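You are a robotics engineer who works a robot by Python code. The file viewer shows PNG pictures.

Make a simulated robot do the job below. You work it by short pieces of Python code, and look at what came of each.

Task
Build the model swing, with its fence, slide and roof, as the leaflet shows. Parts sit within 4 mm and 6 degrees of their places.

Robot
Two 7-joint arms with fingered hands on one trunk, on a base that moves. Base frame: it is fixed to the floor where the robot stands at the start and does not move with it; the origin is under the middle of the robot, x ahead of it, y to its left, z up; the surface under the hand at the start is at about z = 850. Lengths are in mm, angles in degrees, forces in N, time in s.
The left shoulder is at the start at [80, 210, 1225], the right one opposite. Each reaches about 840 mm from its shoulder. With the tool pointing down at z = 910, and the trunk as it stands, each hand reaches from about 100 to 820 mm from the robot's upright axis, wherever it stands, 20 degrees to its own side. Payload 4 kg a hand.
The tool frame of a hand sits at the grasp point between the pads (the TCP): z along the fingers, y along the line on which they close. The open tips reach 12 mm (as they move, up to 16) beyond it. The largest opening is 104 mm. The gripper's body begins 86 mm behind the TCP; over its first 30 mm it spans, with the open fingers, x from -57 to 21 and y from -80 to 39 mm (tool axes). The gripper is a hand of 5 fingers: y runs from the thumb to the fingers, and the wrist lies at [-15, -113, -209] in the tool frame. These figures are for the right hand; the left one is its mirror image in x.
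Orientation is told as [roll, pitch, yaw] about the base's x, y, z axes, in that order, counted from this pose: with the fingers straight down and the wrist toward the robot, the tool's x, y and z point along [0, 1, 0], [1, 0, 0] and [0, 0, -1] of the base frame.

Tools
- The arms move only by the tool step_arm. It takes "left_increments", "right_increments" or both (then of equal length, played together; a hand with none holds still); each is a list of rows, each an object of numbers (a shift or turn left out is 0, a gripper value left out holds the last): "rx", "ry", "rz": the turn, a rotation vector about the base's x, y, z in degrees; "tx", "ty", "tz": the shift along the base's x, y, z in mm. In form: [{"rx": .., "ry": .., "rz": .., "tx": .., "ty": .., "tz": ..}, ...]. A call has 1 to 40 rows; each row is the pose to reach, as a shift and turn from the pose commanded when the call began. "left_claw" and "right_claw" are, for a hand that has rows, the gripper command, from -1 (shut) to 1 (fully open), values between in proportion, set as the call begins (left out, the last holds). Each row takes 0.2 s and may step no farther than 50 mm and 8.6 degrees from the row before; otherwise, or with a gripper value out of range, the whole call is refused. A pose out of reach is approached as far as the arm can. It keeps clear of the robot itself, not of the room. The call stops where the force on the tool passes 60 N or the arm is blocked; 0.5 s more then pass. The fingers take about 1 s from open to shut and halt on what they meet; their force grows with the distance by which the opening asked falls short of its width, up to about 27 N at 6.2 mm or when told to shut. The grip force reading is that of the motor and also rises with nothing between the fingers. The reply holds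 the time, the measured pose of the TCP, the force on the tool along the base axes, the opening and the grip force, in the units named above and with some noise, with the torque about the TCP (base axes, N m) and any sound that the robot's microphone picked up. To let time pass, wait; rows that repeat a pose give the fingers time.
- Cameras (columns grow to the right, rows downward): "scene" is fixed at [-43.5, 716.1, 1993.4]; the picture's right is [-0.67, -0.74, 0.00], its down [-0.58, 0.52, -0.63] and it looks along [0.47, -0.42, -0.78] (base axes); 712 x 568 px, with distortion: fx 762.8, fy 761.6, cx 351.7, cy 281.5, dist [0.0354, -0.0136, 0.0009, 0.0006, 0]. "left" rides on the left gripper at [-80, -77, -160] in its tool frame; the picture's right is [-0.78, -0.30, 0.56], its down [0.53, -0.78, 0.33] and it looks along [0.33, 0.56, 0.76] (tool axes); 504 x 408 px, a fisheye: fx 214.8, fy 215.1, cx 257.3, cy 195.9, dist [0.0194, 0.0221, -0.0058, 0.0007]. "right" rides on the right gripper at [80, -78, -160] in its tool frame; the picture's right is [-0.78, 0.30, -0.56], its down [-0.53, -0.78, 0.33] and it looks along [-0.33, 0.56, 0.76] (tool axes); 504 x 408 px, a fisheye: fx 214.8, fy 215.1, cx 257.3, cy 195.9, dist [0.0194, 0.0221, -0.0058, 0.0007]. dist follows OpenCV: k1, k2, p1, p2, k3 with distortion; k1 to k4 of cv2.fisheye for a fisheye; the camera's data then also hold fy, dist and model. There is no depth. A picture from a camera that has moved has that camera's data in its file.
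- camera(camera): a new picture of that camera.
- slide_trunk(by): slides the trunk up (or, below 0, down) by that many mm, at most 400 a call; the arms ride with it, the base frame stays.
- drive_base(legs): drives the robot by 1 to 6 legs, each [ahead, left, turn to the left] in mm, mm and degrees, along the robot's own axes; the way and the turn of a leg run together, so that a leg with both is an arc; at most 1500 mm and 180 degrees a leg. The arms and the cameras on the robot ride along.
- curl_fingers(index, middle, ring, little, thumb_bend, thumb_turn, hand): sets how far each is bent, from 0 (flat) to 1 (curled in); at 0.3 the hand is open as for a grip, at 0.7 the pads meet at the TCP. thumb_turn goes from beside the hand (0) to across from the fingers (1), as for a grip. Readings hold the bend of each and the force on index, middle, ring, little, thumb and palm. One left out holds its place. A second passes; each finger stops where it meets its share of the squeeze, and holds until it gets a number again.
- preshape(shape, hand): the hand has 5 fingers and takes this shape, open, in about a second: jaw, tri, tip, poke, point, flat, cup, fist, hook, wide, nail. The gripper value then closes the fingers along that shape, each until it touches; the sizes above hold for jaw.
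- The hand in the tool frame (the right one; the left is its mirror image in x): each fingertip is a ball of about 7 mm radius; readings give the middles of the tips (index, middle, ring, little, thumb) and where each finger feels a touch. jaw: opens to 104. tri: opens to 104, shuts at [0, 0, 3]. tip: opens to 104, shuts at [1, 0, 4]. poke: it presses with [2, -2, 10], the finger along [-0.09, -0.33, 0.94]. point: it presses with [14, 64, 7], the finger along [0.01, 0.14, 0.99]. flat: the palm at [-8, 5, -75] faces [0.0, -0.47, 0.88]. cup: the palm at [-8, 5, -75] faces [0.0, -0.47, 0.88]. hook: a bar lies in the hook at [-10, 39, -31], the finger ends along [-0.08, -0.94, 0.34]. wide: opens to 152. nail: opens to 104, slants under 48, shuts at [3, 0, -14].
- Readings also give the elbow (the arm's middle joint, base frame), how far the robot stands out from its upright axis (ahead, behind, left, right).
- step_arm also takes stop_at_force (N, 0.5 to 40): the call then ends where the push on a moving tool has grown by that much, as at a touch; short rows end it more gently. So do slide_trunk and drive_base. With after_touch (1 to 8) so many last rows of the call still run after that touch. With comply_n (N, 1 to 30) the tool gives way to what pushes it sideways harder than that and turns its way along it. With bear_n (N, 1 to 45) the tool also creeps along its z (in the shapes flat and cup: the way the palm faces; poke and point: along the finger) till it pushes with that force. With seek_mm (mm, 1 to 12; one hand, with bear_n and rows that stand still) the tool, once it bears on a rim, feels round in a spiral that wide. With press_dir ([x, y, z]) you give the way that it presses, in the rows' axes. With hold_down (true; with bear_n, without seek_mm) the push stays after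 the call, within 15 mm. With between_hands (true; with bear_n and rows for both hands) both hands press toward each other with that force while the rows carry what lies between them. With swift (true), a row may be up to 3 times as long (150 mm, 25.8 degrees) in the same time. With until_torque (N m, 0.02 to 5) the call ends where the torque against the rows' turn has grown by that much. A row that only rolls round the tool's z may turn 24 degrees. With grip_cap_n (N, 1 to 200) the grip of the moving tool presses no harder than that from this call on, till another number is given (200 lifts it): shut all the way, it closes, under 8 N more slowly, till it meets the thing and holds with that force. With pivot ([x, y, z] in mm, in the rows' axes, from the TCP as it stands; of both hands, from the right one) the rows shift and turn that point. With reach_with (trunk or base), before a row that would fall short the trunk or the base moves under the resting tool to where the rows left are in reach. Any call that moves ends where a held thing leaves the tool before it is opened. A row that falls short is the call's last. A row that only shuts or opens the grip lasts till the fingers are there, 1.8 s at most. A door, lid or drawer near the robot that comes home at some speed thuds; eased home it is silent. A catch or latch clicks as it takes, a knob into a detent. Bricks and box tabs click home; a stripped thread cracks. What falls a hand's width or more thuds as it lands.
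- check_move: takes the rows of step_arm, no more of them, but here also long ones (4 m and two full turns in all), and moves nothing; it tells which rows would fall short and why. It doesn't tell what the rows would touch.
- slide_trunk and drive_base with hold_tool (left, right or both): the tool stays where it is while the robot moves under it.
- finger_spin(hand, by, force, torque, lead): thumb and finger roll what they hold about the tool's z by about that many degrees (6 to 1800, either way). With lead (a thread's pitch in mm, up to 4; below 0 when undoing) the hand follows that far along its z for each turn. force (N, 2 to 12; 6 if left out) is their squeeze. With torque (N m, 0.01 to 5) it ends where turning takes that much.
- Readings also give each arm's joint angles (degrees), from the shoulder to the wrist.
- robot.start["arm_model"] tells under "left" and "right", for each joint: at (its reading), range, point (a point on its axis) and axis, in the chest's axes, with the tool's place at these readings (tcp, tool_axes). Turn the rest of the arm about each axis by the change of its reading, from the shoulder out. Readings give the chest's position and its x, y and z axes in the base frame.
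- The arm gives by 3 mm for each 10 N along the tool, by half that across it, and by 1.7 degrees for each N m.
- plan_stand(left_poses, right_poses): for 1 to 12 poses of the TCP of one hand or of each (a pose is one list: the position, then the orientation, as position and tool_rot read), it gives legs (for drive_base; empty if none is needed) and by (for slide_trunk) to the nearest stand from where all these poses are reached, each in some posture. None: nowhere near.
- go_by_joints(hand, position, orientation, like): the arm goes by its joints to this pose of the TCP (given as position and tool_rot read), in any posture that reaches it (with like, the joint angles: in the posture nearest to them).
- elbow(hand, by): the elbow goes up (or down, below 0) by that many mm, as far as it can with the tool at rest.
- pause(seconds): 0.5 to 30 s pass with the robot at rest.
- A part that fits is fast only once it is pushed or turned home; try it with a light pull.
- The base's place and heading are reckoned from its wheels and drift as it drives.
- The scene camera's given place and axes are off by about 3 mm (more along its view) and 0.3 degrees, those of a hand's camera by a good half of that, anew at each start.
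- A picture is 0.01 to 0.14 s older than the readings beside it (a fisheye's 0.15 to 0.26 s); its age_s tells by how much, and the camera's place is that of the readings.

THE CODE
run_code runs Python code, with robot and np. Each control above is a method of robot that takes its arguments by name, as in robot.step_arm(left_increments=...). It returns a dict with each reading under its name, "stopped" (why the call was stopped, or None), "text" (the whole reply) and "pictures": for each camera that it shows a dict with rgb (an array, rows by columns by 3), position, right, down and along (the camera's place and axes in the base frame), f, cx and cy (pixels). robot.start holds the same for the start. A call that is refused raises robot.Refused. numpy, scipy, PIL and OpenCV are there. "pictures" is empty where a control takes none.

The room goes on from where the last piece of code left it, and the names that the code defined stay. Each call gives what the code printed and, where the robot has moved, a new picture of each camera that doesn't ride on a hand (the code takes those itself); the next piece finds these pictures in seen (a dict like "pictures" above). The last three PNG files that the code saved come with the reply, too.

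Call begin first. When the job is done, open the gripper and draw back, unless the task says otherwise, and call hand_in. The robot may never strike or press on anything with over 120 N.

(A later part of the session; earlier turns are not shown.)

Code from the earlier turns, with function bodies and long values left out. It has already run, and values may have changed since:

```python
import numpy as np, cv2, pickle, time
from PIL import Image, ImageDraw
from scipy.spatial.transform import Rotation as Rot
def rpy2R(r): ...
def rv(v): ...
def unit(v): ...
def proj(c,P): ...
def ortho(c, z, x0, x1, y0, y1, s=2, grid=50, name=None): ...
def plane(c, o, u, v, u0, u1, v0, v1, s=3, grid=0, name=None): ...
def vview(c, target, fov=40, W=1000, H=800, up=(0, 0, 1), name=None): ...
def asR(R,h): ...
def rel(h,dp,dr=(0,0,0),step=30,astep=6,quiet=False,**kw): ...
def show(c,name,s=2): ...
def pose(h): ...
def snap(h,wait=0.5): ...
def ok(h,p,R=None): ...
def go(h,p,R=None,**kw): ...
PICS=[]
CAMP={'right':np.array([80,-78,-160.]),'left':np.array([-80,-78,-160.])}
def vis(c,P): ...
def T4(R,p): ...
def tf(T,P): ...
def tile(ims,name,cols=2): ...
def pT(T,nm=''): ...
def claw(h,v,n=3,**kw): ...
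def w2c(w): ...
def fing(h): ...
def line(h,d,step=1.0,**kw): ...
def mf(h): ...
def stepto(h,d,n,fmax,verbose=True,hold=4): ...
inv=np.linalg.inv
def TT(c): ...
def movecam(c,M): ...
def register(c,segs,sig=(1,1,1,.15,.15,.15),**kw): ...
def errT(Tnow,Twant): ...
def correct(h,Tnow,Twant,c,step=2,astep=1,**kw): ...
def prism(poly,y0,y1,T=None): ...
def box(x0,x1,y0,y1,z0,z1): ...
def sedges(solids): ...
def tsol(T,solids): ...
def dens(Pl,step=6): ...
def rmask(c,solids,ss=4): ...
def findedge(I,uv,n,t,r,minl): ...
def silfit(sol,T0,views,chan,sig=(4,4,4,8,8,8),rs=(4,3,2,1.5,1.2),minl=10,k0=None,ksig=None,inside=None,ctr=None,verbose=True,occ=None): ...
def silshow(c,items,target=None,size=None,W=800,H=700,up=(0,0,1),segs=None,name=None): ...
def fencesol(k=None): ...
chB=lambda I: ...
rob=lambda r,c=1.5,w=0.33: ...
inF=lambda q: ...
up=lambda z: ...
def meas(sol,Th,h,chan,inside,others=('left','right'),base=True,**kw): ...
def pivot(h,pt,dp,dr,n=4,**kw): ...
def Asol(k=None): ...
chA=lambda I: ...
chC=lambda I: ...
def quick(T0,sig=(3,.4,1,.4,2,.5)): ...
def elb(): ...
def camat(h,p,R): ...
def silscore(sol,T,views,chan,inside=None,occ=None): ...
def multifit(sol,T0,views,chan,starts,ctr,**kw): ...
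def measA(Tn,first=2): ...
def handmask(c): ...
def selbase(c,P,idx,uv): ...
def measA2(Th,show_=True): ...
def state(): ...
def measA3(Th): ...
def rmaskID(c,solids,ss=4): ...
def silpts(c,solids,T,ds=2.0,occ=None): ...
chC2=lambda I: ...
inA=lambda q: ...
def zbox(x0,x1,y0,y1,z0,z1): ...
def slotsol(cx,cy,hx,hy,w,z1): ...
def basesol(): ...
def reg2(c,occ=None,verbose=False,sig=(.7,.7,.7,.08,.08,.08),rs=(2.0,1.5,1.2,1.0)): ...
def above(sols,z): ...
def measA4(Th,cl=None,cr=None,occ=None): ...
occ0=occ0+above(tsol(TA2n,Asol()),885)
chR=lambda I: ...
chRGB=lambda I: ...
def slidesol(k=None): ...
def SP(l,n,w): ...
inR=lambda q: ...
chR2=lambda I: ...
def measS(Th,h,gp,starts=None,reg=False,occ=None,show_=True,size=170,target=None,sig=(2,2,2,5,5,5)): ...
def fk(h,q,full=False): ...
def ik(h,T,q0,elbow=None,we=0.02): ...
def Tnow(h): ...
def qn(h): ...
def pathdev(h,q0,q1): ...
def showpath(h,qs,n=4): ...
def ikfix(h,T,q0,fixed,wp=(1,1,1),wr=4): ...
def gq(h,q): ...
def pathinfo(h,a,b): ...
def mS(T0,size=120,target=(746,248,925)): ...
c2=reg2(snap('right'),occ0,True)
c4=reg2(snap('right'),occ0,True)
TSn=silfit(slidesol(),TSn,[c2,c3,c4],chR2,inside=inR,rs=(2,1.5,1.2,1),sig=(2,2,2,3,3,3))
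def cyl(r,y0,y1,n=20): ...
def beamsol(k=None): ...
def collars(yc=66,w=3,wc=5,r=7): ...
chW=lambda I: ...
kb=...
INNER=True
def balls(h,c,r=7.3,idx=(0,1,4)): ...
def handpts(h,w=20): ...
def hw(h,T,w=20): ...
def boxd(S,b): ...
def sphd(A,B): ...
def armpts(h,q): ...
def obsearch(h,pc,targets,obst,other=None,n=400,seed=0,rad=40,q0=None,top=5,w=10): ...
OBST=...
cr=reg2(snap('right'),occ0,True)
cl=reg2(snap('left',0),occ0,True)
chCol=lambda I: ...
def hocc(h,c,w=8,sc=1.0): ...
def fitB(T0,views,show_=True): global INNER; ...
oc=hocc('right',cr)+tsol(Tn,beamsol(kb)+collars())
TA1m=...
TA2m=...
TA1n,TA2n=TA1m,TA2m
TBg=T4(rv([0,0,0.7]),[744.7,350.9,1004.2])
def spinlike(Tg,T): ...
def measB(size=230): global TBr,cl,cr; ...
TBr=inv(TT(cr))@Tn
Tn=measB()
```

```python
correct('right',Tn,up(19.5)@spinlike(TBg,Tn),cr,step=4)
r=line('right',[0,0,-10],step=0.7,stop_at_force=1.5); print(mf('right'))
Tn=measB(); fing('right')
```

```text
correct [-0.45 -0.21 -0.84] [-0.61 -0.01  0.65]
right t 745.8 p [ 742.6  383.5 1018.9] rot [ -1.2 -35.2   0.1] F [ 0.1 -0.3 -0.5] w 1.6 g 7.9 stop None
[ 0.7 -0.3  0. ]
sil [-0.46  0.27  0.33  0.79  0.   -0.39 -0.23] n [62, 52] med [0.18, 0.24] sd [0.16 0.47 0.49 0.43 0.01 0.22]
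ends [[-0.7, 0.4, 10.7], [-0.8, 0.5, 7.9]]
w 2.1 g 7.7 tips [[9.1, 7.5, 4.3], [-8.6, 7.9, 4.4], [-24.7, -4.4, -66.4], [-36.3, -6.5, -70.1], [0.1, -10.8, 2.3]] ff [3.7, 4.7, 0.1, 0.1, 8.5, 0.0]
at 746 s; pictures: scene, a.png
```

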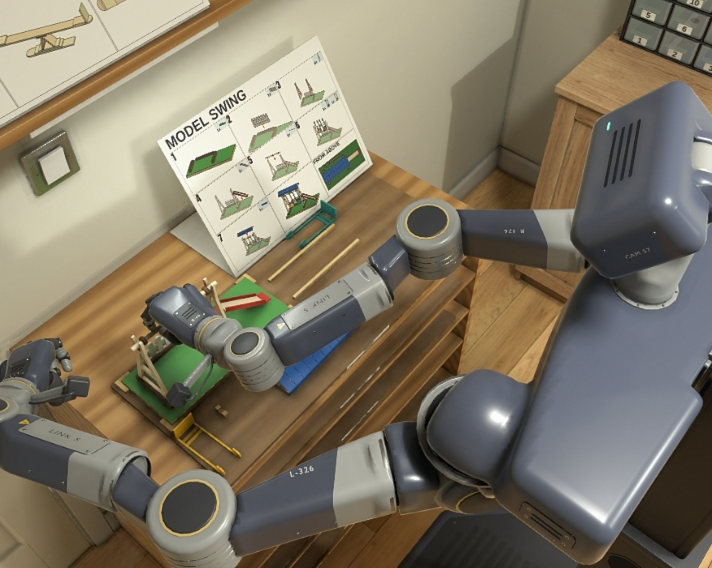

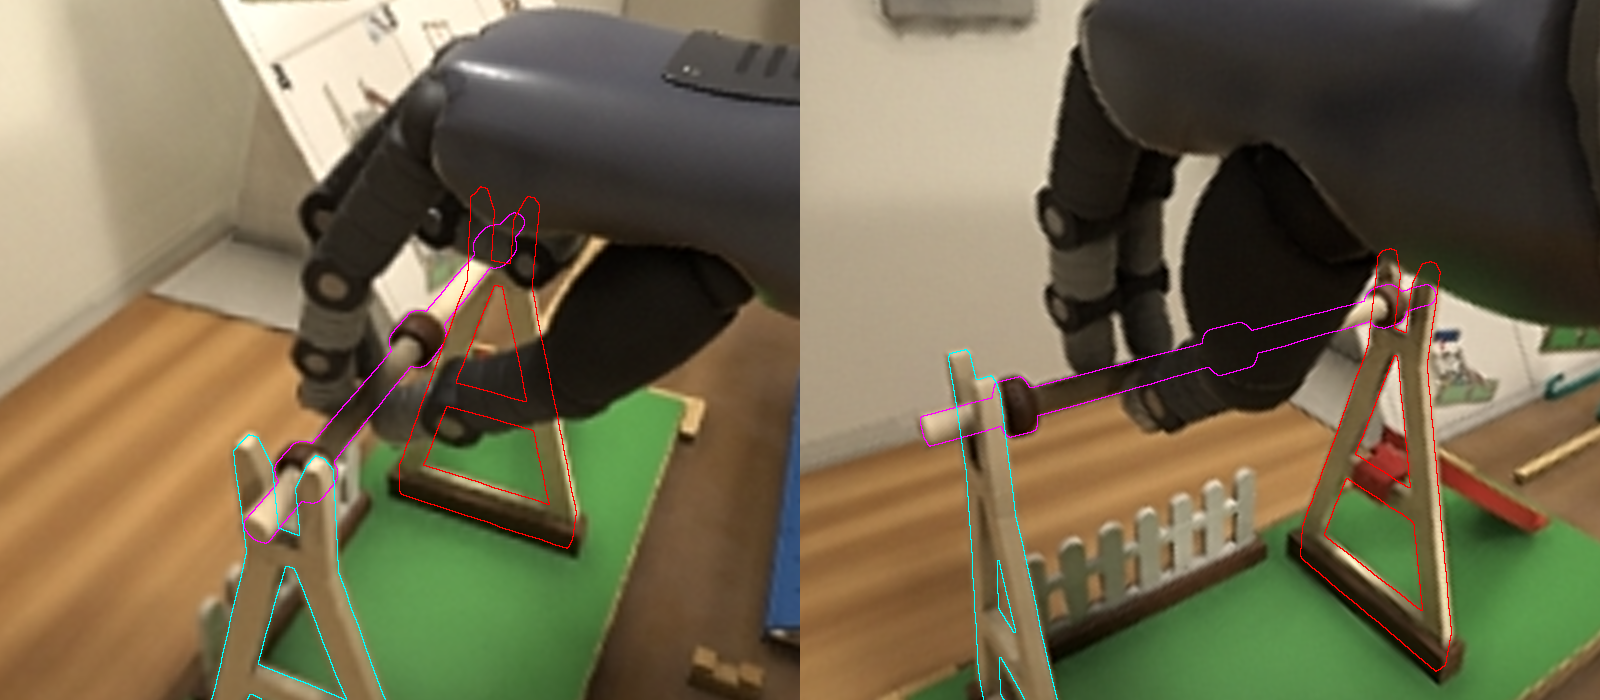

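```python
rel('right',[0.6,-0.3,-1.0],[-0.7,0,0],step=1,quiet=True)
r=line('right',[0,0,-7],step=0.7,stop_at_force=1.5); print(mf('right'))
r=stepto('right',[0,0,-0.5],8,0.7)
Tn=measB(); fing('right')
```

```text
right t 749.5 p [ 742.5  381.8 1011.4] rot [ -2.2 -35.    0.7] F [-0.   0.4  0. ] w 2.1 g 7.9 stop None
[-0.27  0.11 -0.14]
0 [ 742.56  381.77 1011.4 ] F [ 0.22 -0.22 -0.34] w 1.9 ff [3.9, 4.4, 0.0, 0.0, 8.3, 0.0] 
1 [ 744.44  383.63 1009.7 ] F [-0.1  -0.21 -0.16] w 1.9 ff [4.2, 4.1, 0.0, 0.0, 8.3, 0.1] 
2 [ 744.44  383.63 1009.7 ] F [-0.15  0.28  0.16] w 1.9 ff [4.2, 4.1, 0.0, 0.0, 8.3, 0.0] 
3 [ 744.44  383.63 1009.7 ] F [-0.07 -0.18 -0.04] w 1.9 ff [4.2, 4.1, 0.0, 0.1, 8.3, 0.1] 
4 [ 743.73  382.21 1009.9 ] F [-0.33  0.18  1.22] w 1.9 ff [4.4, 4.3, 0.0, 0.0, 8.5, 0.0] 
sil [ 0.53 -0.18 -0.44  0.21 -0.    0.12 -0.26] n [58, 49] med [0.27, 0.32] sd [0.19 0.47 0.52 0.47 0.01 0.25]
ends [[0.4, -0.3, 0.3], [0.8, -0.3, -0.9]]
w 1.9 g 8.0 tips [[8.7, 8.7, 4.2], [-8.8, 8.6, 3.8], [-24.7, -4.4, -66.4], [-36.3, -6.5, -70.1], [-0.6, -9.3, 2.9]] ff [4.4, 4.4, 0.0, 0.1, 8.3, 0.1]
at 755 s; pictures: scene, a.png
```

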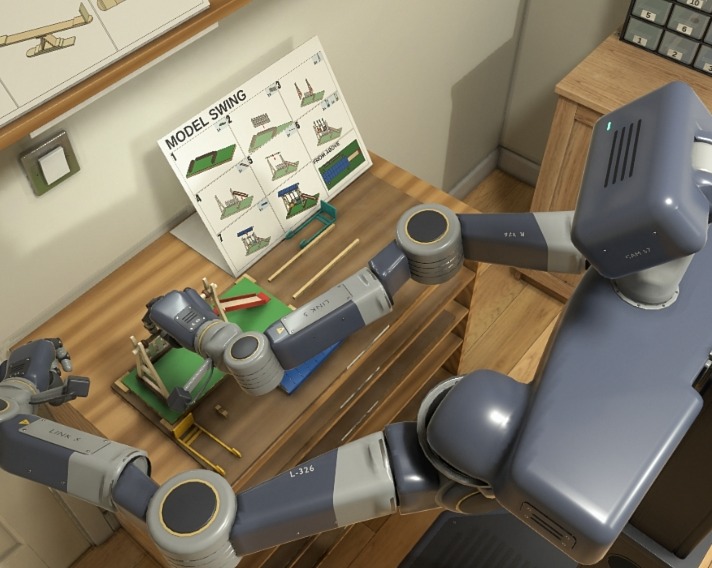

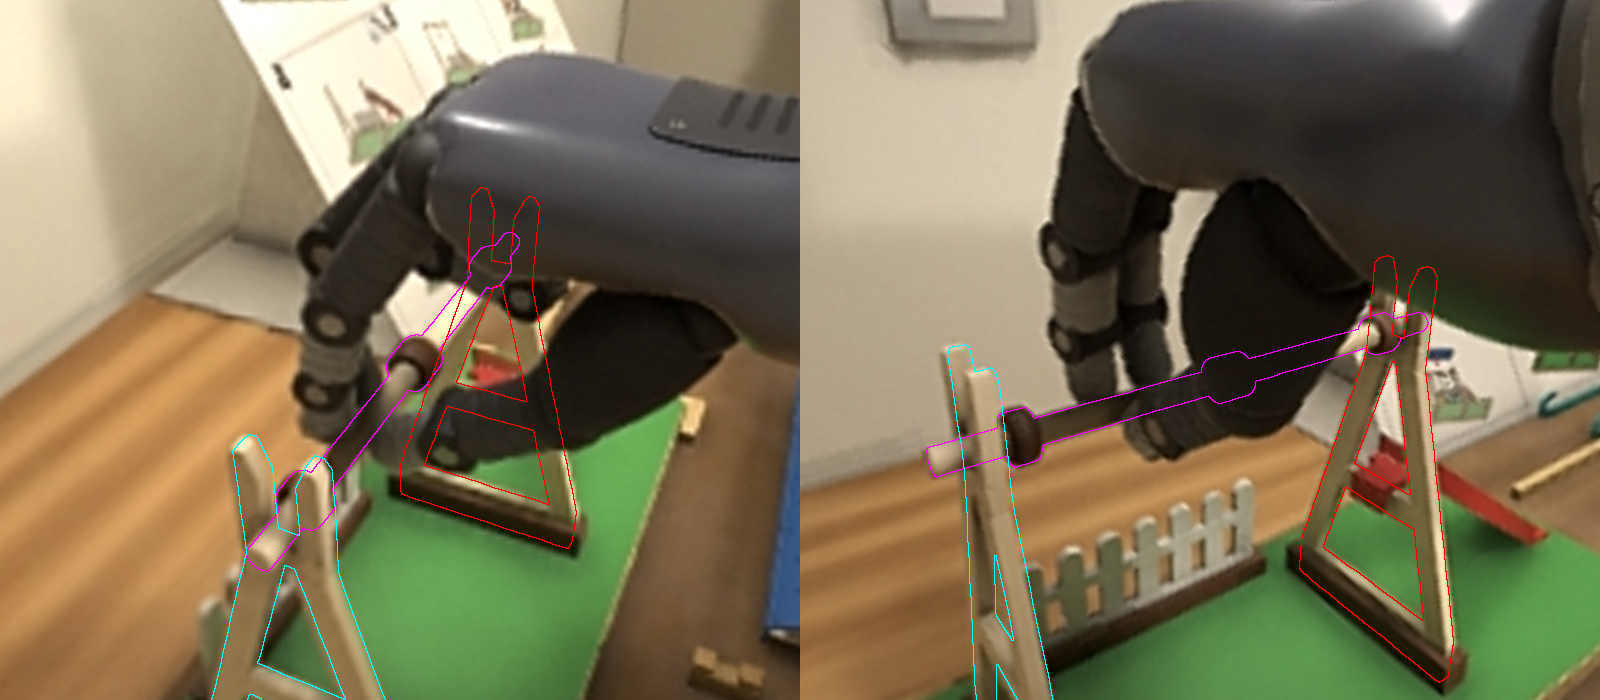

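```python
TBn=Tn.copy()
claw('right',w2c(30),4); fing('right')
p,R=pose('right'); rel('right',-R[:,2]*60,step=8)
go('right',[640,300,1050],[0,-40,0],step=20)
cr=reg2(snap('right'),occ0,True); cl=reg2(snap('left',0),occ0,True)
TBn=fitB(TBn,[cl,cr]); print('ends',np.round(tf(TBn,[[0,75.3,0],[0,-75.3,0]]),1).tolist())
tile([silshow(c,[(beamsol(kb)+collars(),TBn),(Asol(),TA1n),(Asol(),TA2n)],target=[745,351,965],size=290) for c in (cl,cr)],'a.png')
```

```text
w 28.2 g 0.0 tips [[9.4, 22.8, 4.0], [-7.9, 21.7, 4.4], [-24.3, -6.7, -55.8], [-37.6, -8.2, -62.1], [-0.5, -22.9, 2.6]] ff [0.0, 0.0, 0.0, 0.0, 0.0, 0.1]
right t 759.6 p [ 708.7  384.5 1057.5] rot [ -2.2 -35.    0.7] F [ 0.1  0.6 -0.4] w 28.2 g 0.0 stop None
right t 761.4 p [ 640.9  299.6 1050.7] rot [ -0.  -39.8   0. ] F [-0.  -0.1 -0.2] w 28.2 g 0.1 stop None
reg [ 1.11  0.16 -0.01 -0.   -0.04  0.07] 328 128 0.1874352681330249
reg [ 0.95 -0.43 -0.21 -0.04 -0.05  0.06] 357 129 0.2238111745343535
sil [ 0.02  0.13  0.21 -0.56  0.   -0.07 -0.12] n [89, 102] med [0.27, 0.17] sd [0.16 0.24 0.37 0.44 0.01 0.21]
ends [[744.6, 426.1, 1004.1], [745.8, 275.5, 1004.1]]
at 762 s; pictures: scene, a.png
```

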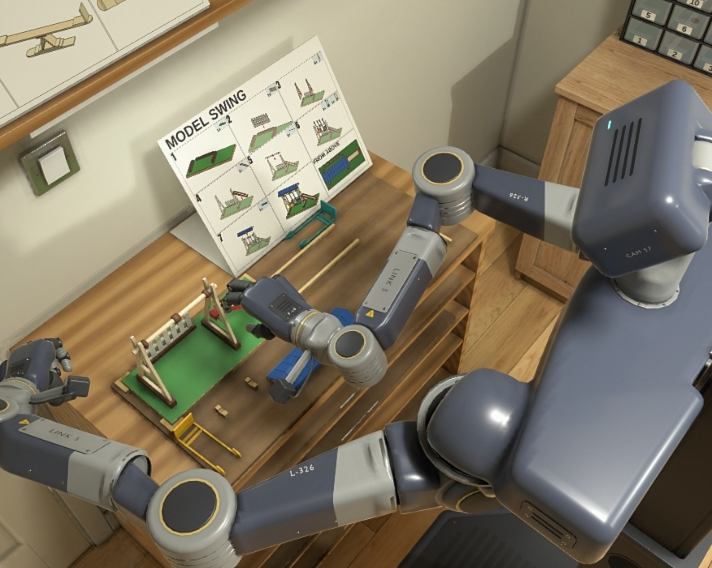

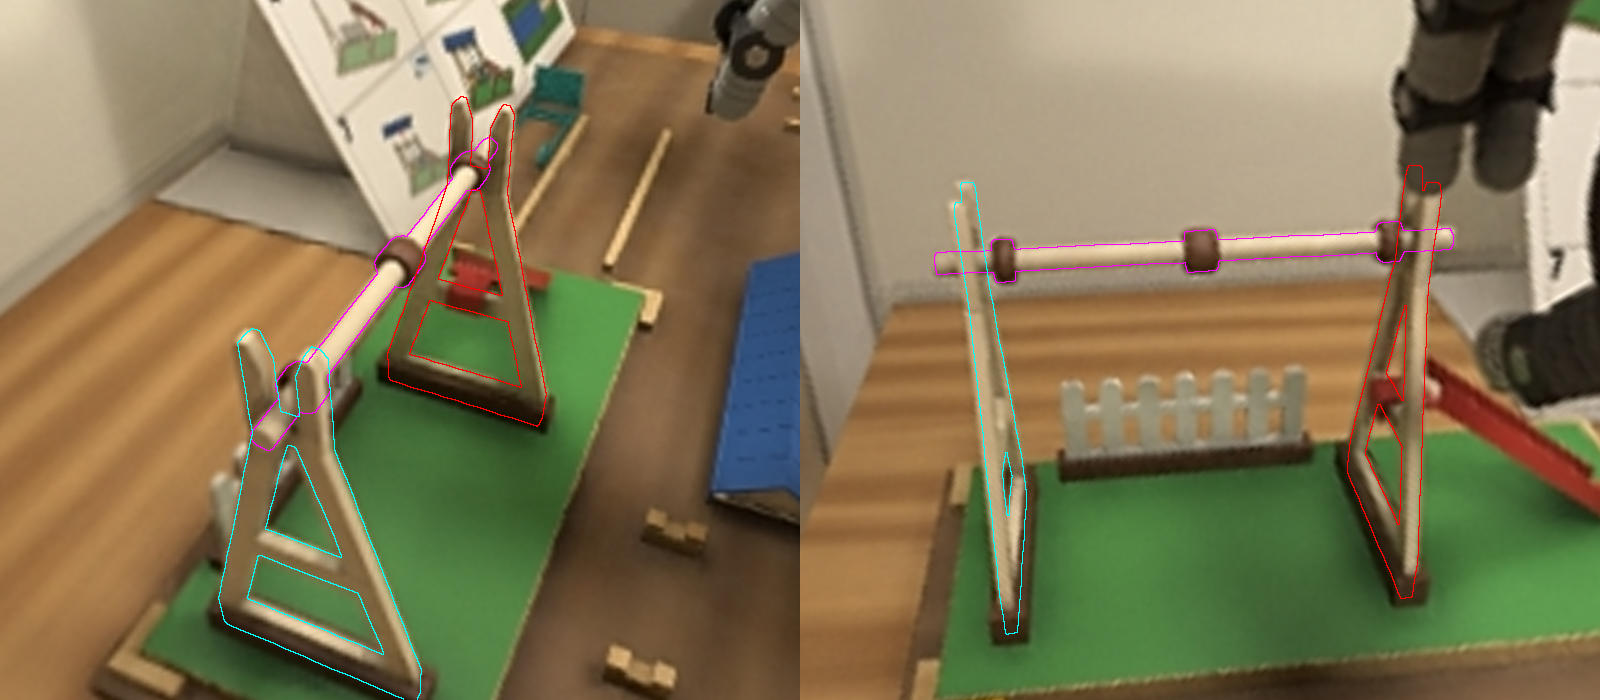

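```python
tgY=[[548,420,868],[548,458,868],[662,420,888],[662,458,888]]
print('right'); TsR=obsearch('right',[600,320,930],tgY,OBST,np.r_[hw('left',Tnow('left')),armpts('left',qn('left'))],rad=30,n=100,top=5,w=28)
print('left'); TsL=obsearch('left',[600,560,920],tgY,OBST,None,rad=30,n=100,top=5)
print('left'); TsL2=obsearch('left',[520,440,990],tgY,OBST,None,rad=30,n=100,top=5)
silshow(cl,[],target=[605,440,870],size=160,W=1100,H=800,name='a.png') if False else vview(cl,[605,440,870],35,1100,800,name='a.png')
0
```

```text
right
0 [637. 489. 965.] [-66. -15. 142.] cam [583. 304. 936.] clr 22 q [-27.  69. -90.  22.  -1.  44.   8.]
1 [656. 503. 936.] [-59.  -1. 130.] cam [571. 328. 947.] clr 25 q [ -32.   74. -100.   23.  -12.   25.   25.]
2 [650. 481. 951.] [-69.   5. 133.] cam [572. 302. 940.] clr 24 q [-21.  70. -92.  40. -24.  17.  16.]
3 [630. 485. 938.] [-51. -10. 137.] cam [573. 300. 960.] clr 29 q [ -29.   74. -103.   21.   -6.   41.   30.]
4 [654. 471. 986.] [-78.   8. 132.] cam [581. 294. 950.] clr 21 q [-17.  66. -84.  48. -32.  13.   8.]
left
0 [639. 387. 928.] [  50.  -17. -134.] cam [576. 571. 945.] clr 23 q [ 54.  65. -86.  43. -41.  97.  21.]
1 [625. 368. 943.] [  58.  -18. -144.] cam [587. 559. 936.] clr 22 q [ 51.  64. -84.  40. -39. 105.  14.]
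2 [618. 374. 943.] [  58.  -19. -142.] cam [573. 564. 934.] clr 22 q [ 54.  63. -84.  43. -40. 104.  16.]
3 [647. 393. 966.] [  70.   -8. -137.] cam [580. 574. 934.] clr 23 q [ 60.  61. -79.  49. -41.  96.   6.]
4 [639. 390. 952.] [  65.  -10. -145.] cam [598. 580. 932.] clr 24 q [ 53.  65. -82.  39. -40. 104.   4.]
left
0 [654. 515. 924.] [ 31.  -3. -38.] cam [ 495.  446. 1015.] clr 20 q [  84.   60.  -92.   97. -130.   43.  151.]
1 [651. 505. 928.] [ 37.   5. -42.] cam [ 491.  434. 1014.] clr 21 q [  80.   62.  -93.  100. -138.   49.  152.]
2 [642. 519. 928.] [ 39.   9. -36.] cam [ 492.  428. 1013.] clr 20 q [  79.   64.  -95.  101. -145.   54.  161.]
3 [649. 527. 945.] [ 51.  33. -43.] cam [ 497.  430. 1020.] clr 21 q [  64.   83. -107.   99. -143.   62.  161.]
4 [658. 395. 935.] [ 46.  19. -94.] cam [ 493.  465. 1011.] clr 25 q [  69.   86. -111.   98.  -87.   27.   87.]
at 762 s; pictures: a.png
```

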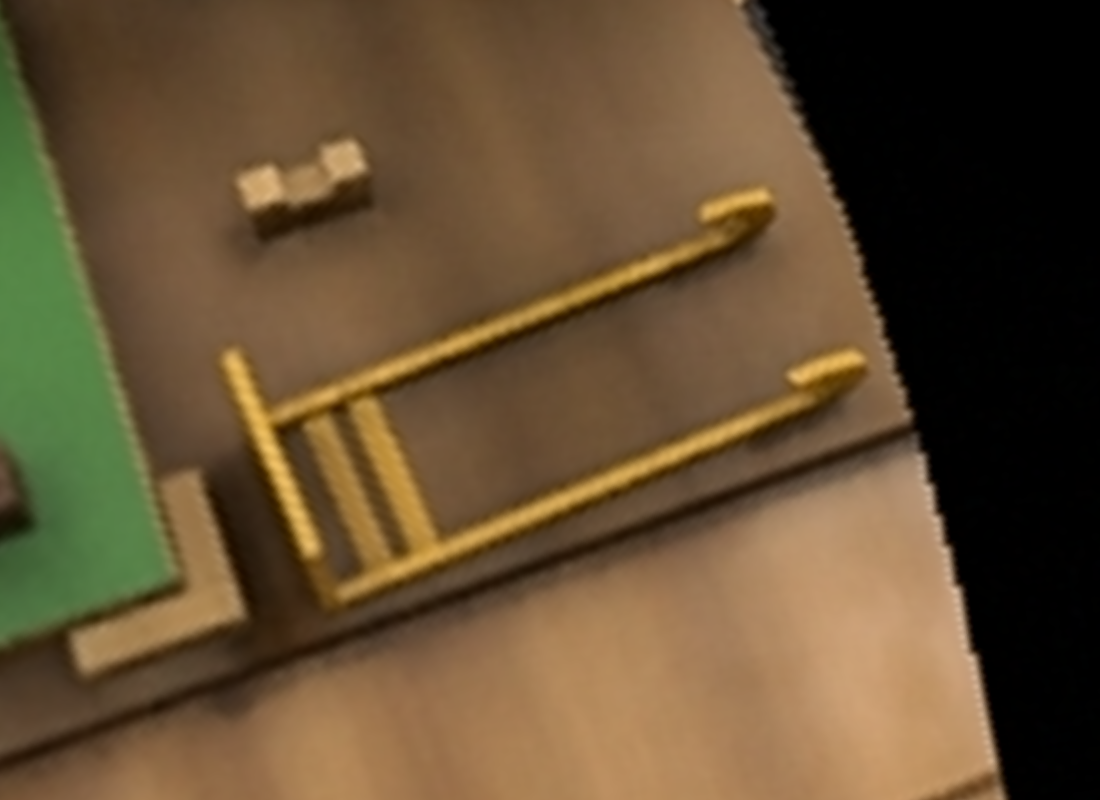

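```python
def best(P,axis,n=4,mind=0.5):
    out=[]
    for c in PICS:
        if c['name']=='scene' or 'TP' not in c: continue
        d=np.array(P)-c['position']; L=np.linalg.norm(d); uv=proj(c,np.array(P,float))
        if np.hypot(uv[0]-257,uv[1]-196)>225 or not(8<uv[1]<400) or not vis(c,np.array([P],float))[0]: continue
        if abs(unit(d)@np.array(axis))<mind: continue
        if any(np.linalg.norm(c['position']-o[1]['position'])<15 for o in out): continue
        out.append((L,c))
    out.sort(key=lambda o:o[0]); print([(round(L),c['id'],np.round(c['position']).tolist()) for L,c in out[:n]]); return [c for L,c in out[:n]]
a=best([786,20,868],[1,0,0]); b=best([555,420,868],[0,1,0],mind=.3)
ims=[Image.fromarray(vview(c,[800,-25,870],2*np.degrees(np.arctan(85/np.linalg.norm(c['position']-[800,-25,870]))),700,450)['rgb']) for c in a]
ims+=[Image.fromarray(vview(c,[605,440,870],2*np.degrees(np.arctan(85/np.linalg.norm(c['position']-[605,440,870]))),700,450)['rgb']) for c in b[:2]]
tile(ims,'a.png')
```

```text
[(240, 12, [642.0, 22.0, 1059.0]), (279, 26, [607.0, 44.0, 1081.0]), (291, 11, [612.0, -89.0, 1075.0]), (293, 54, [579.0, -81.0, 1049.0])]
[(198, 177, [492.0, 347.0, 1041.0]), (208, 176, [570.0, 340.0, 1059.0]), (391, 165, [683.0, 106.0, 1063.0]), (393, 127, [675.0, 111.0, 1078.0])]
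at 762 s; pictures: a.png
```

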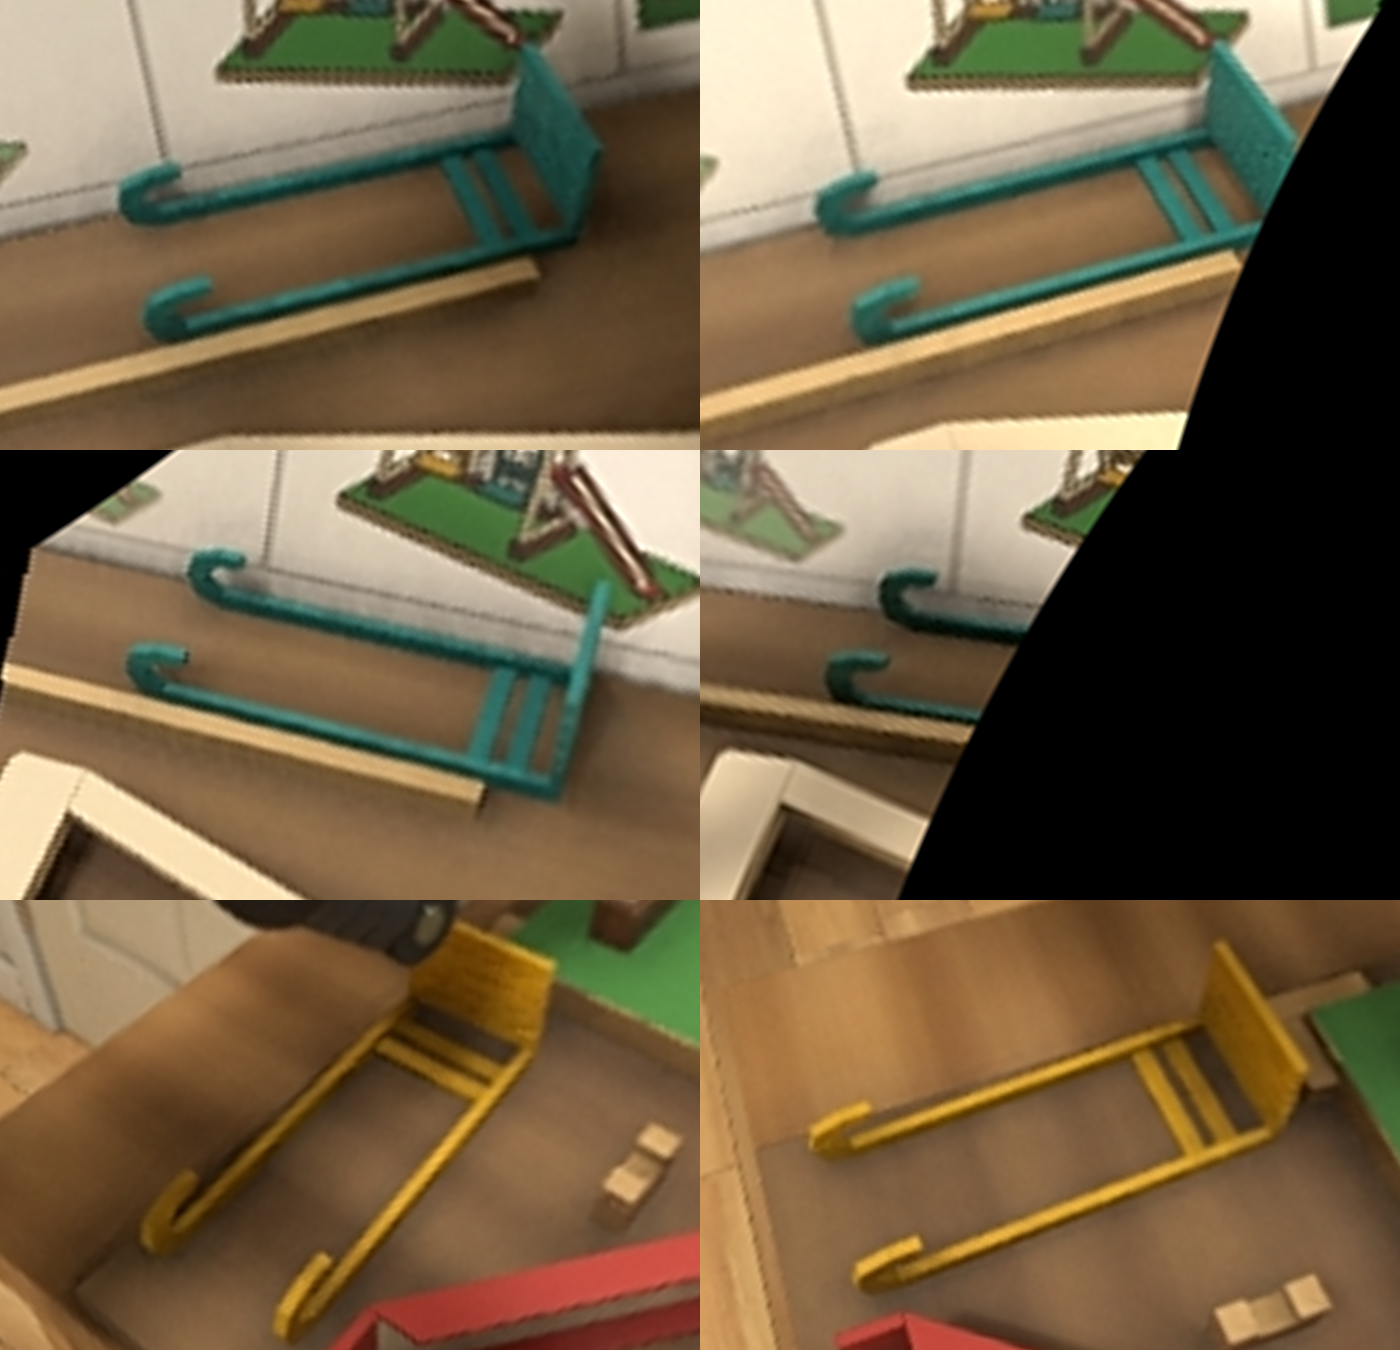

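```python
Ra=rpy2R([20,-30,-75]); 
for R_,pc in [([20,-30,-75],[560,600,960]),([35,-25,-100],[560,590,950]),([10,-30,-60],[560,570,990])]:
    R=rpy2R(R_); p=np.array(pc)-R@CAMP['left']; T=T4(R,p); c=camat('left',p,R)
    print(np.round(p),[round(boxd(hw('left',T,10),b)) for b in OBST],ik('left',T,qn('left')),np.round(proj(c,np.array(tgY,float))).tolist(),vis(c,np.array(tgY,float)))
```

```text
[719. 509. 892.] [-11, 28, 197, 337, 377] (array([ 52.6 ,  65.82, -84.76,  23.29, -32.65,  79.11,  53.99]), array([ 351.49,  572.84, 1108.86]), 0.0) [[422.0, 78.0], [440.0, 97.0], [316.0, 141.0], [313.0, 166.0]] [ True  True  True  True]
[696. 458. 906.] [-1, -8, 152, 299, 363] (array([ 54.48,  65.38, -85.14,  33.37, -36.82,  83.91,  39.68]), array([ 343.4 ,  576.94, 1106.9 ]), 0.0) [[370.0, 87.0], [393.0, 97.0], [292.0, 188.0], [295.0, 214.0]] [ True  True  True  True]
[722. 503. 905.] [-3, 23, 190, 329, 366] (array([ 59.49,  65.74, -86.23,  37.91, -35.79,  66.29,  71.46]), array([ 323.04,  589.38, 1108.94]), 0.0) [[472.0, 132.0], [486.0, 168.0], [344.0, 161.0], [336.0, 192.0]] [ True  True  True  True]
at 762 s; pictures: none, as the robot has not moved
```

```python
def clr(h,T,w=20): return [round(boxd(hw(h,T,w),b)) for b in OBST]
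def pathclr(h,p,R,w=20,n=12):
    T0=Tnow(h); R=asR(R,h); dr=Rot.from_matrix(R@T0[:3,:3].T).as_rotvec(degrees=True)
    return np.min([clr(h,T4(rv(dr*t)@T0[:3,:3],T0[:3,3]*(1-t)+np.array(p)*t),w) for t in np.linspace(0,1,n)],0).tolist()
go('right',[620,180,1050],[0,-30,0],step=25)
R=rpy2R([20,-30,-75]); p=np.array([545,615,1000])-R@CAMP['left']; print(p,pathclr('left',p,R,10))
go('left',p,R,step=20); y1=snap('left')
R=rpy2R([45,-20,-120]); p=np.array([575,600,945])-R@CAMP['left']; print(p,pathclr('left',p,R,10),ok('left',p,R))
show(y1,'b.png'); vview(y1,[605,440,870],50,1100,800,name='a.png');0
```

```text
right t 763.5 p [ 618.6  180.9 1050.2] rot [  0.3 -30.2  -0.1] F [ 0.1  0.6 -0.5] w 28.2 g 0.1 stop None
[703.87 523.97 932.49] [25, 44, 214, 344, 204]
left t 765.7 p [704.3 522.1 930.6] rot [ 20.1 -29.9 -74.8] F [-1.2 -0.3 -0.7] w 8.9 g 0.0 stop None
[675.65 434.92 918.52] [13, 3, 141, 294, 349] True
at 766 s; pictures: scene, b.png, a.png
```

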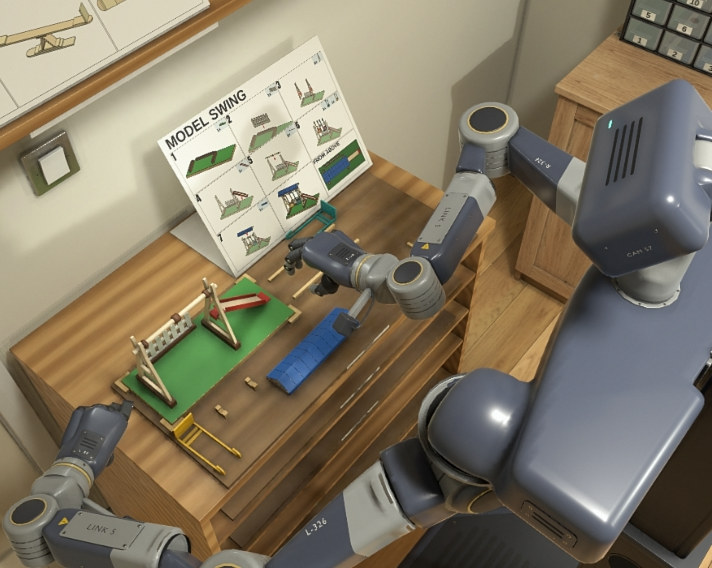

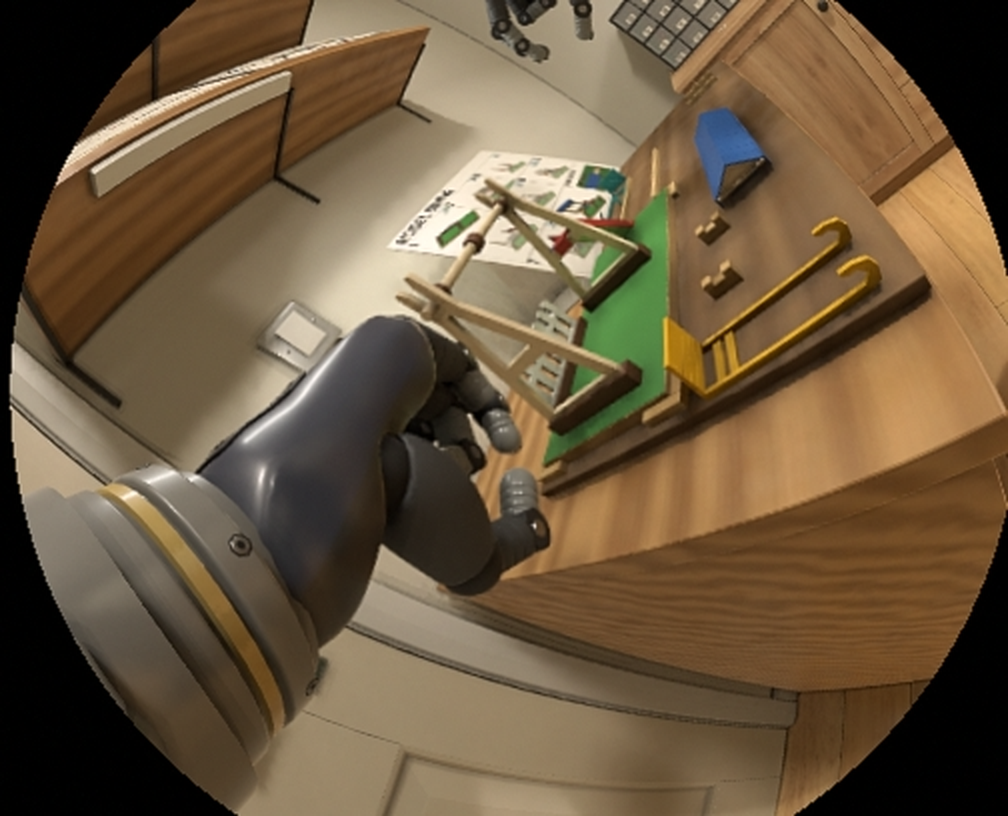

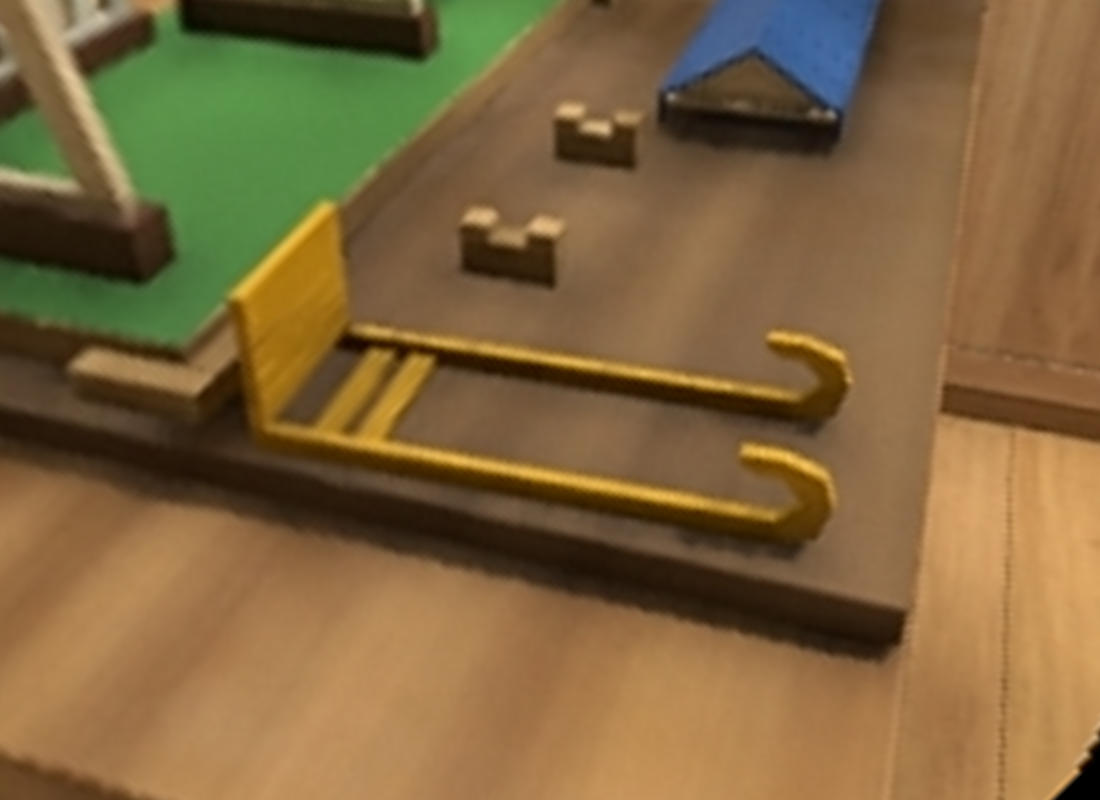

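```python
y1=reg2(y1,occ0,True); yv=[y1,cl,PICS[176],PICS[177]]
tile([ortho(c,864,535,680,400,480,s=6,grid=10) for c in (y1,cl,PICS[176])],'a.png',cols=3)
plane(y1,[0,459,0],[1,0,0],[0,0,1],535,675,850,905,s=10,grid=5,name='b.png');0
```

```text
reg [ 0.69 -0.02  0.43 -0.06 -0.02  0.07] 250 118 0.21503613713907216
at 766 s; pictures: a.png, b.png
```

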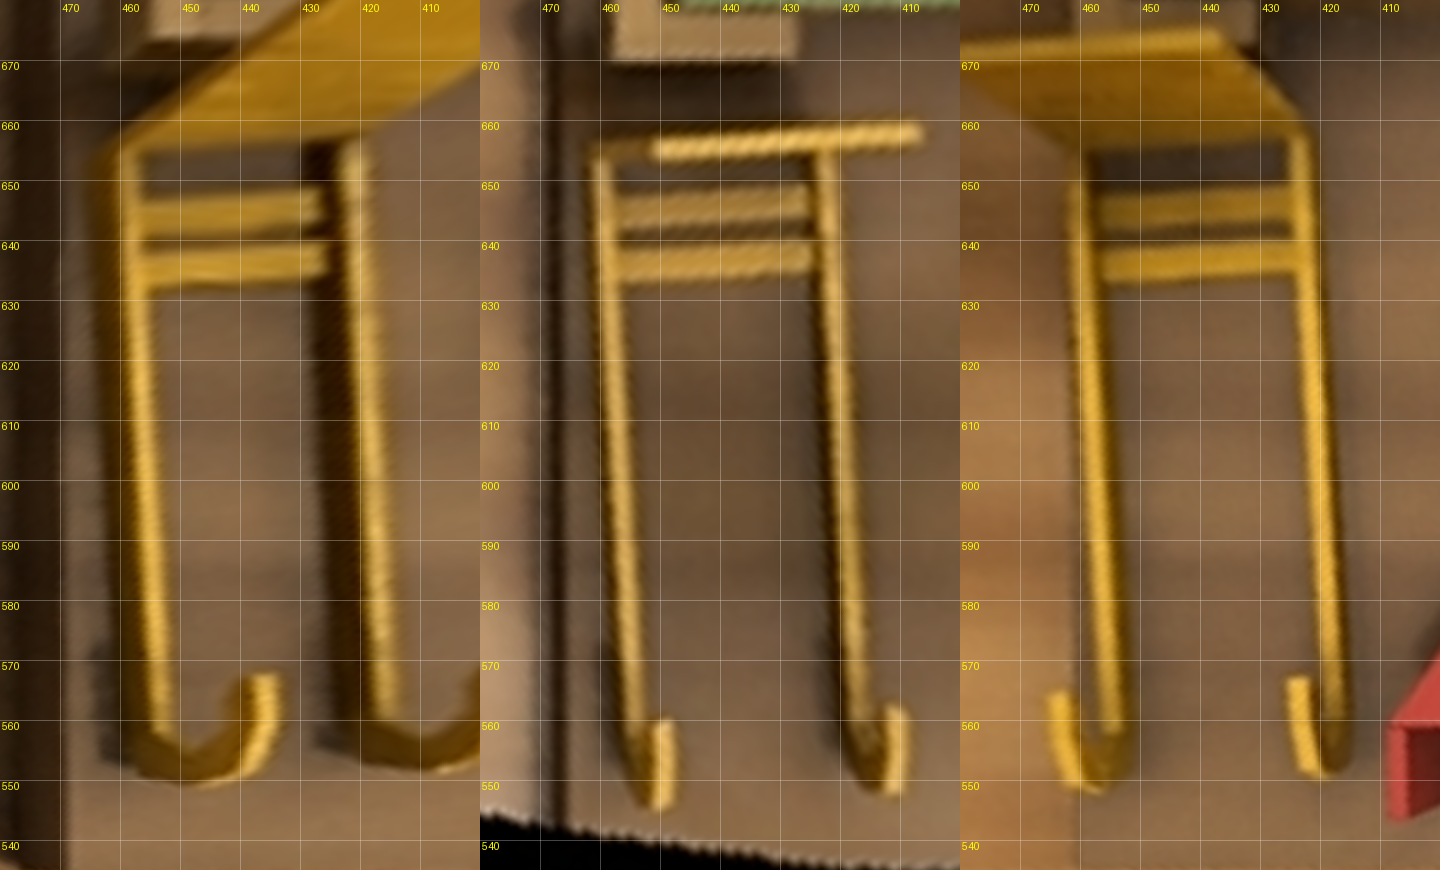

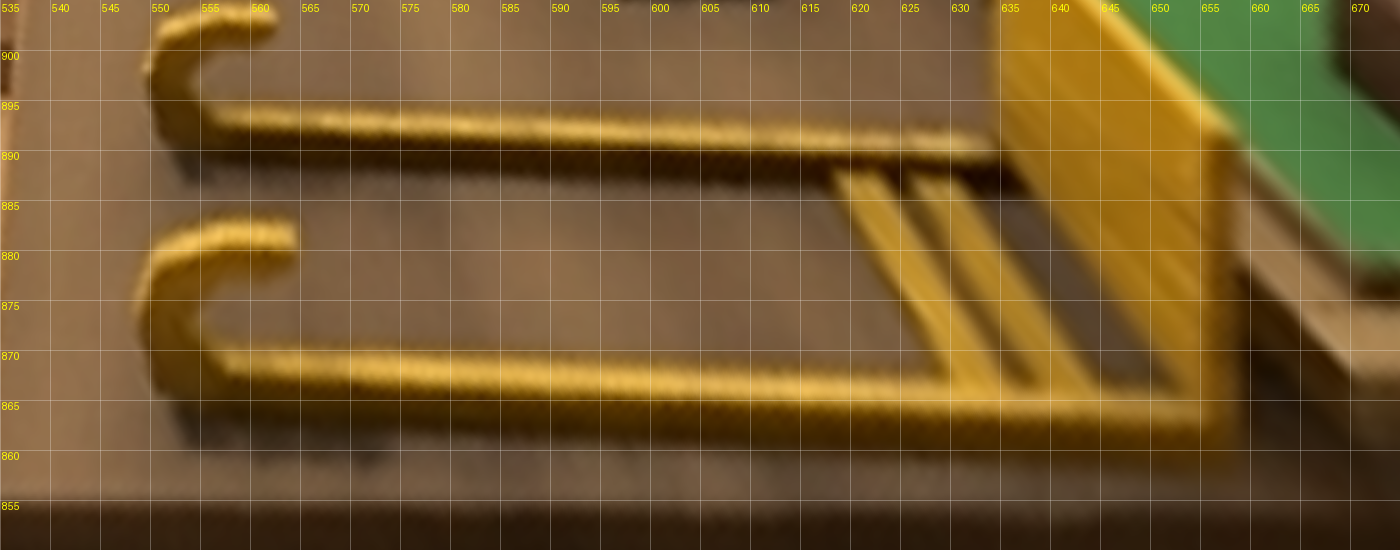

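```python
def rodZ(x,y,r,z0,z1,n=12):
    A=np.array([(x+r*np.cos(a),y+r*np.sin(a),z1) for a in (np.arange(n)+.5)*2*np.pi/n]); B=A.copy(); B[:,2]=z0; return (A,B)
KS0=np.array([18.3,2.1,97,3,31,21, 7,4.3,9,14,-6,5.5,2.])
def swingsol(k=None):
    hy,r,L,ts,D,hs, xr,zi,zo,gap,zl,zs,hw_=KS if k is None else k
    x0=-xr; x1=x0+gap; xm=(x0+x1)/2; S=[]
    for y in(-hy,hy):
        S.append(rodZ(x0,y,r,-L,1))
        S.append(prism([(x0-2,0),(x0+2,0),(xm,zi),(xm,zo),(x0-.5,zs)],y-hw_,y+hw_))
        S.append(prism([(x1+1.5,0),(x1-1.5,0),(xm,zi),(xm,zo),(x1,zs)],y-hw_,y+hw_))
        S.append(prism([(x1+1.5,0),(x1-1.5,0),(x1-1.5,zl),(x1+1.5,zl)],y-hw_,y+hw_))
    S.append(box(x0-2,x0-2+D,-hs,hs,-L-ts,-L))
    S+= [box(x0-1,x0+1,-hy,hy,-L+8,-L+13),box(x0-1,x0+1,-hy,hy,-L+16.5,-L+21.5)]
    return S
KS=KS0.copy()
Zs=-rv([0,0,3.3])[:,0]; Xs=np.array([0,0,1.]); TY=T4(np.c_[Xs,np.cross(Zs,Xs),Zs],[558.5,436.7,869.5])
chY=lambda I: 200*(I[...,0]-I[...,2])/(I[...,0]+I[...,2]+25)
INNER=False
yv=[y1,cl,reg2(PICS[176]),reg2(PICS[177])]
TY,KS=silfit(swingsol,TY,yv,chY,k0=KS0,ksig=[1,.4,3,.5,3,1,.01,2,.01,2,3,2,.5],rs=(3,2,1.5,1.2,1),minl=6,sig=(2,2,2,2,2,2))
INNER=True
pT(TY); print(KS)
tile([silshow(c,[(swingsol(),TY)],size=140,W=800,H=520) for c in yv],'a.png')
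```

```text
sil [-0.88 -0.7  -0.87  0.22 -0.23 -0.02 18.68  1.89 98.44  1.64 29.68 20.64  7.    5.65  9.   16.24 -6.13  6.13  1.72  0.22] n [572, 537, 346, 350] med [0.19, 0.14, 0.14, 0.2] sd [0.06 0.04 0.19 0.07 0.11 0.16]
 o [559.4  435.92 868.48] X [-0.004, -0.001, 1.0] Y [-0.061, 0.998, 0.0] Z [-0.998, -0.061, -0.004]
[18.68  1.89 98.44  1.64 29.68 20.64  7.    5.65  9.   16.24 -6.13  6.13  1.72]
at 766 s; pictures: a.png
```

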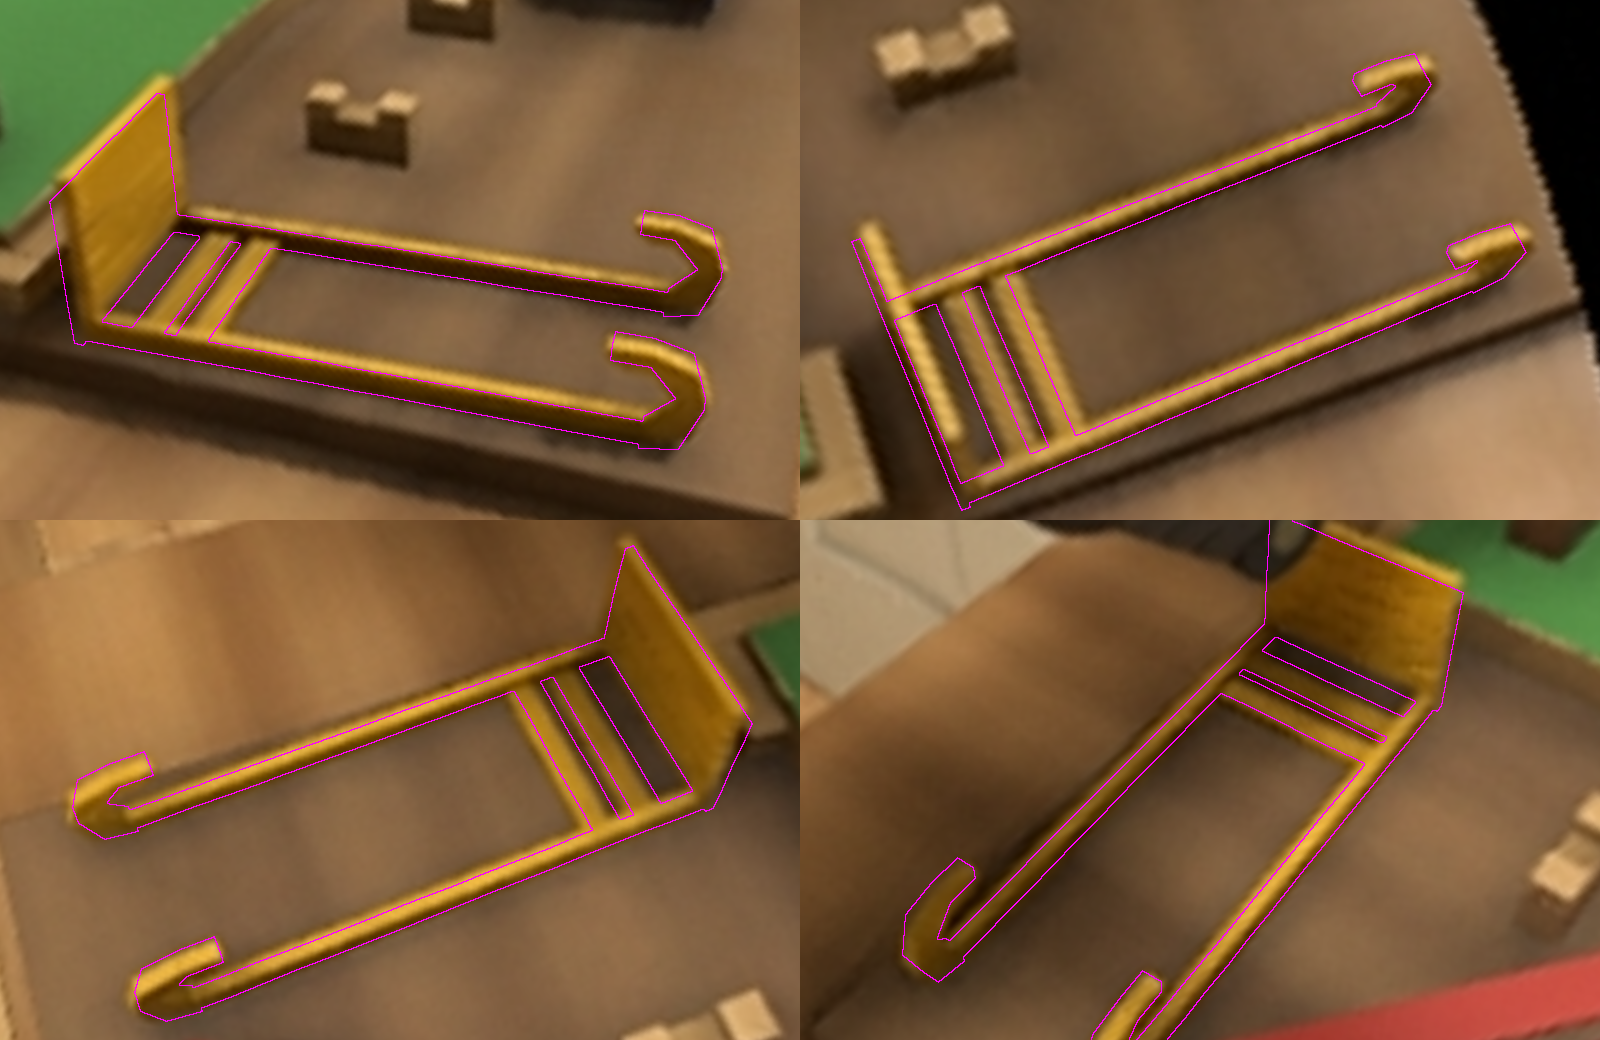

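```python
chY=lambda I: np.clip(np.minimum(I[...,0],I[...,1])-1.5*I[...,2],0,75)*1.5
INNER=False
k0=KS.copy(); k0[[2,3,4]]=[96,3,32]
TY,KS=silfit(swingsol,TY,yv,chY,k0=k0,ksig=[1,.4,3,.3,3,1,.01,2,.01,2,3,2,.5],rs=(3,2,1.5,1.2,1),minl=6,sig=(2,2,2,2,2,2))
INNER=True
pT(TY); print(KS)
tile([silshow(c,[(swingsol(),TY)],size=140,W=800,H=520) for c in yv],'a.png')
```

```text
sil [ 2.43 -0.29 -0.23 -0.03 -0.34  0.37 18.53  2.41 94.94  3.59 32.03 18.18  7.    5.84  9.   13.39 -5.06  7.07  1.6   0.4 ] n [371, 528, 508, 388] med [0.21, 0.22, 0.15, 0.2] sd [0.07 0.04 0.21 0.07 0.13 0.17]
 o [559.63 435.66 870.71] X [-0.01, 0.005, 1.0] Y [-0.061, 0.998, -0.006] Z [-0.998, -0.061, -0.01]
[18.53  2.41 94.94  3.59 32.03 18.18  7.    5.84  9.   13.39 -5.06  7.07  1.6 ]
at 766 s; pictures: a.png
```

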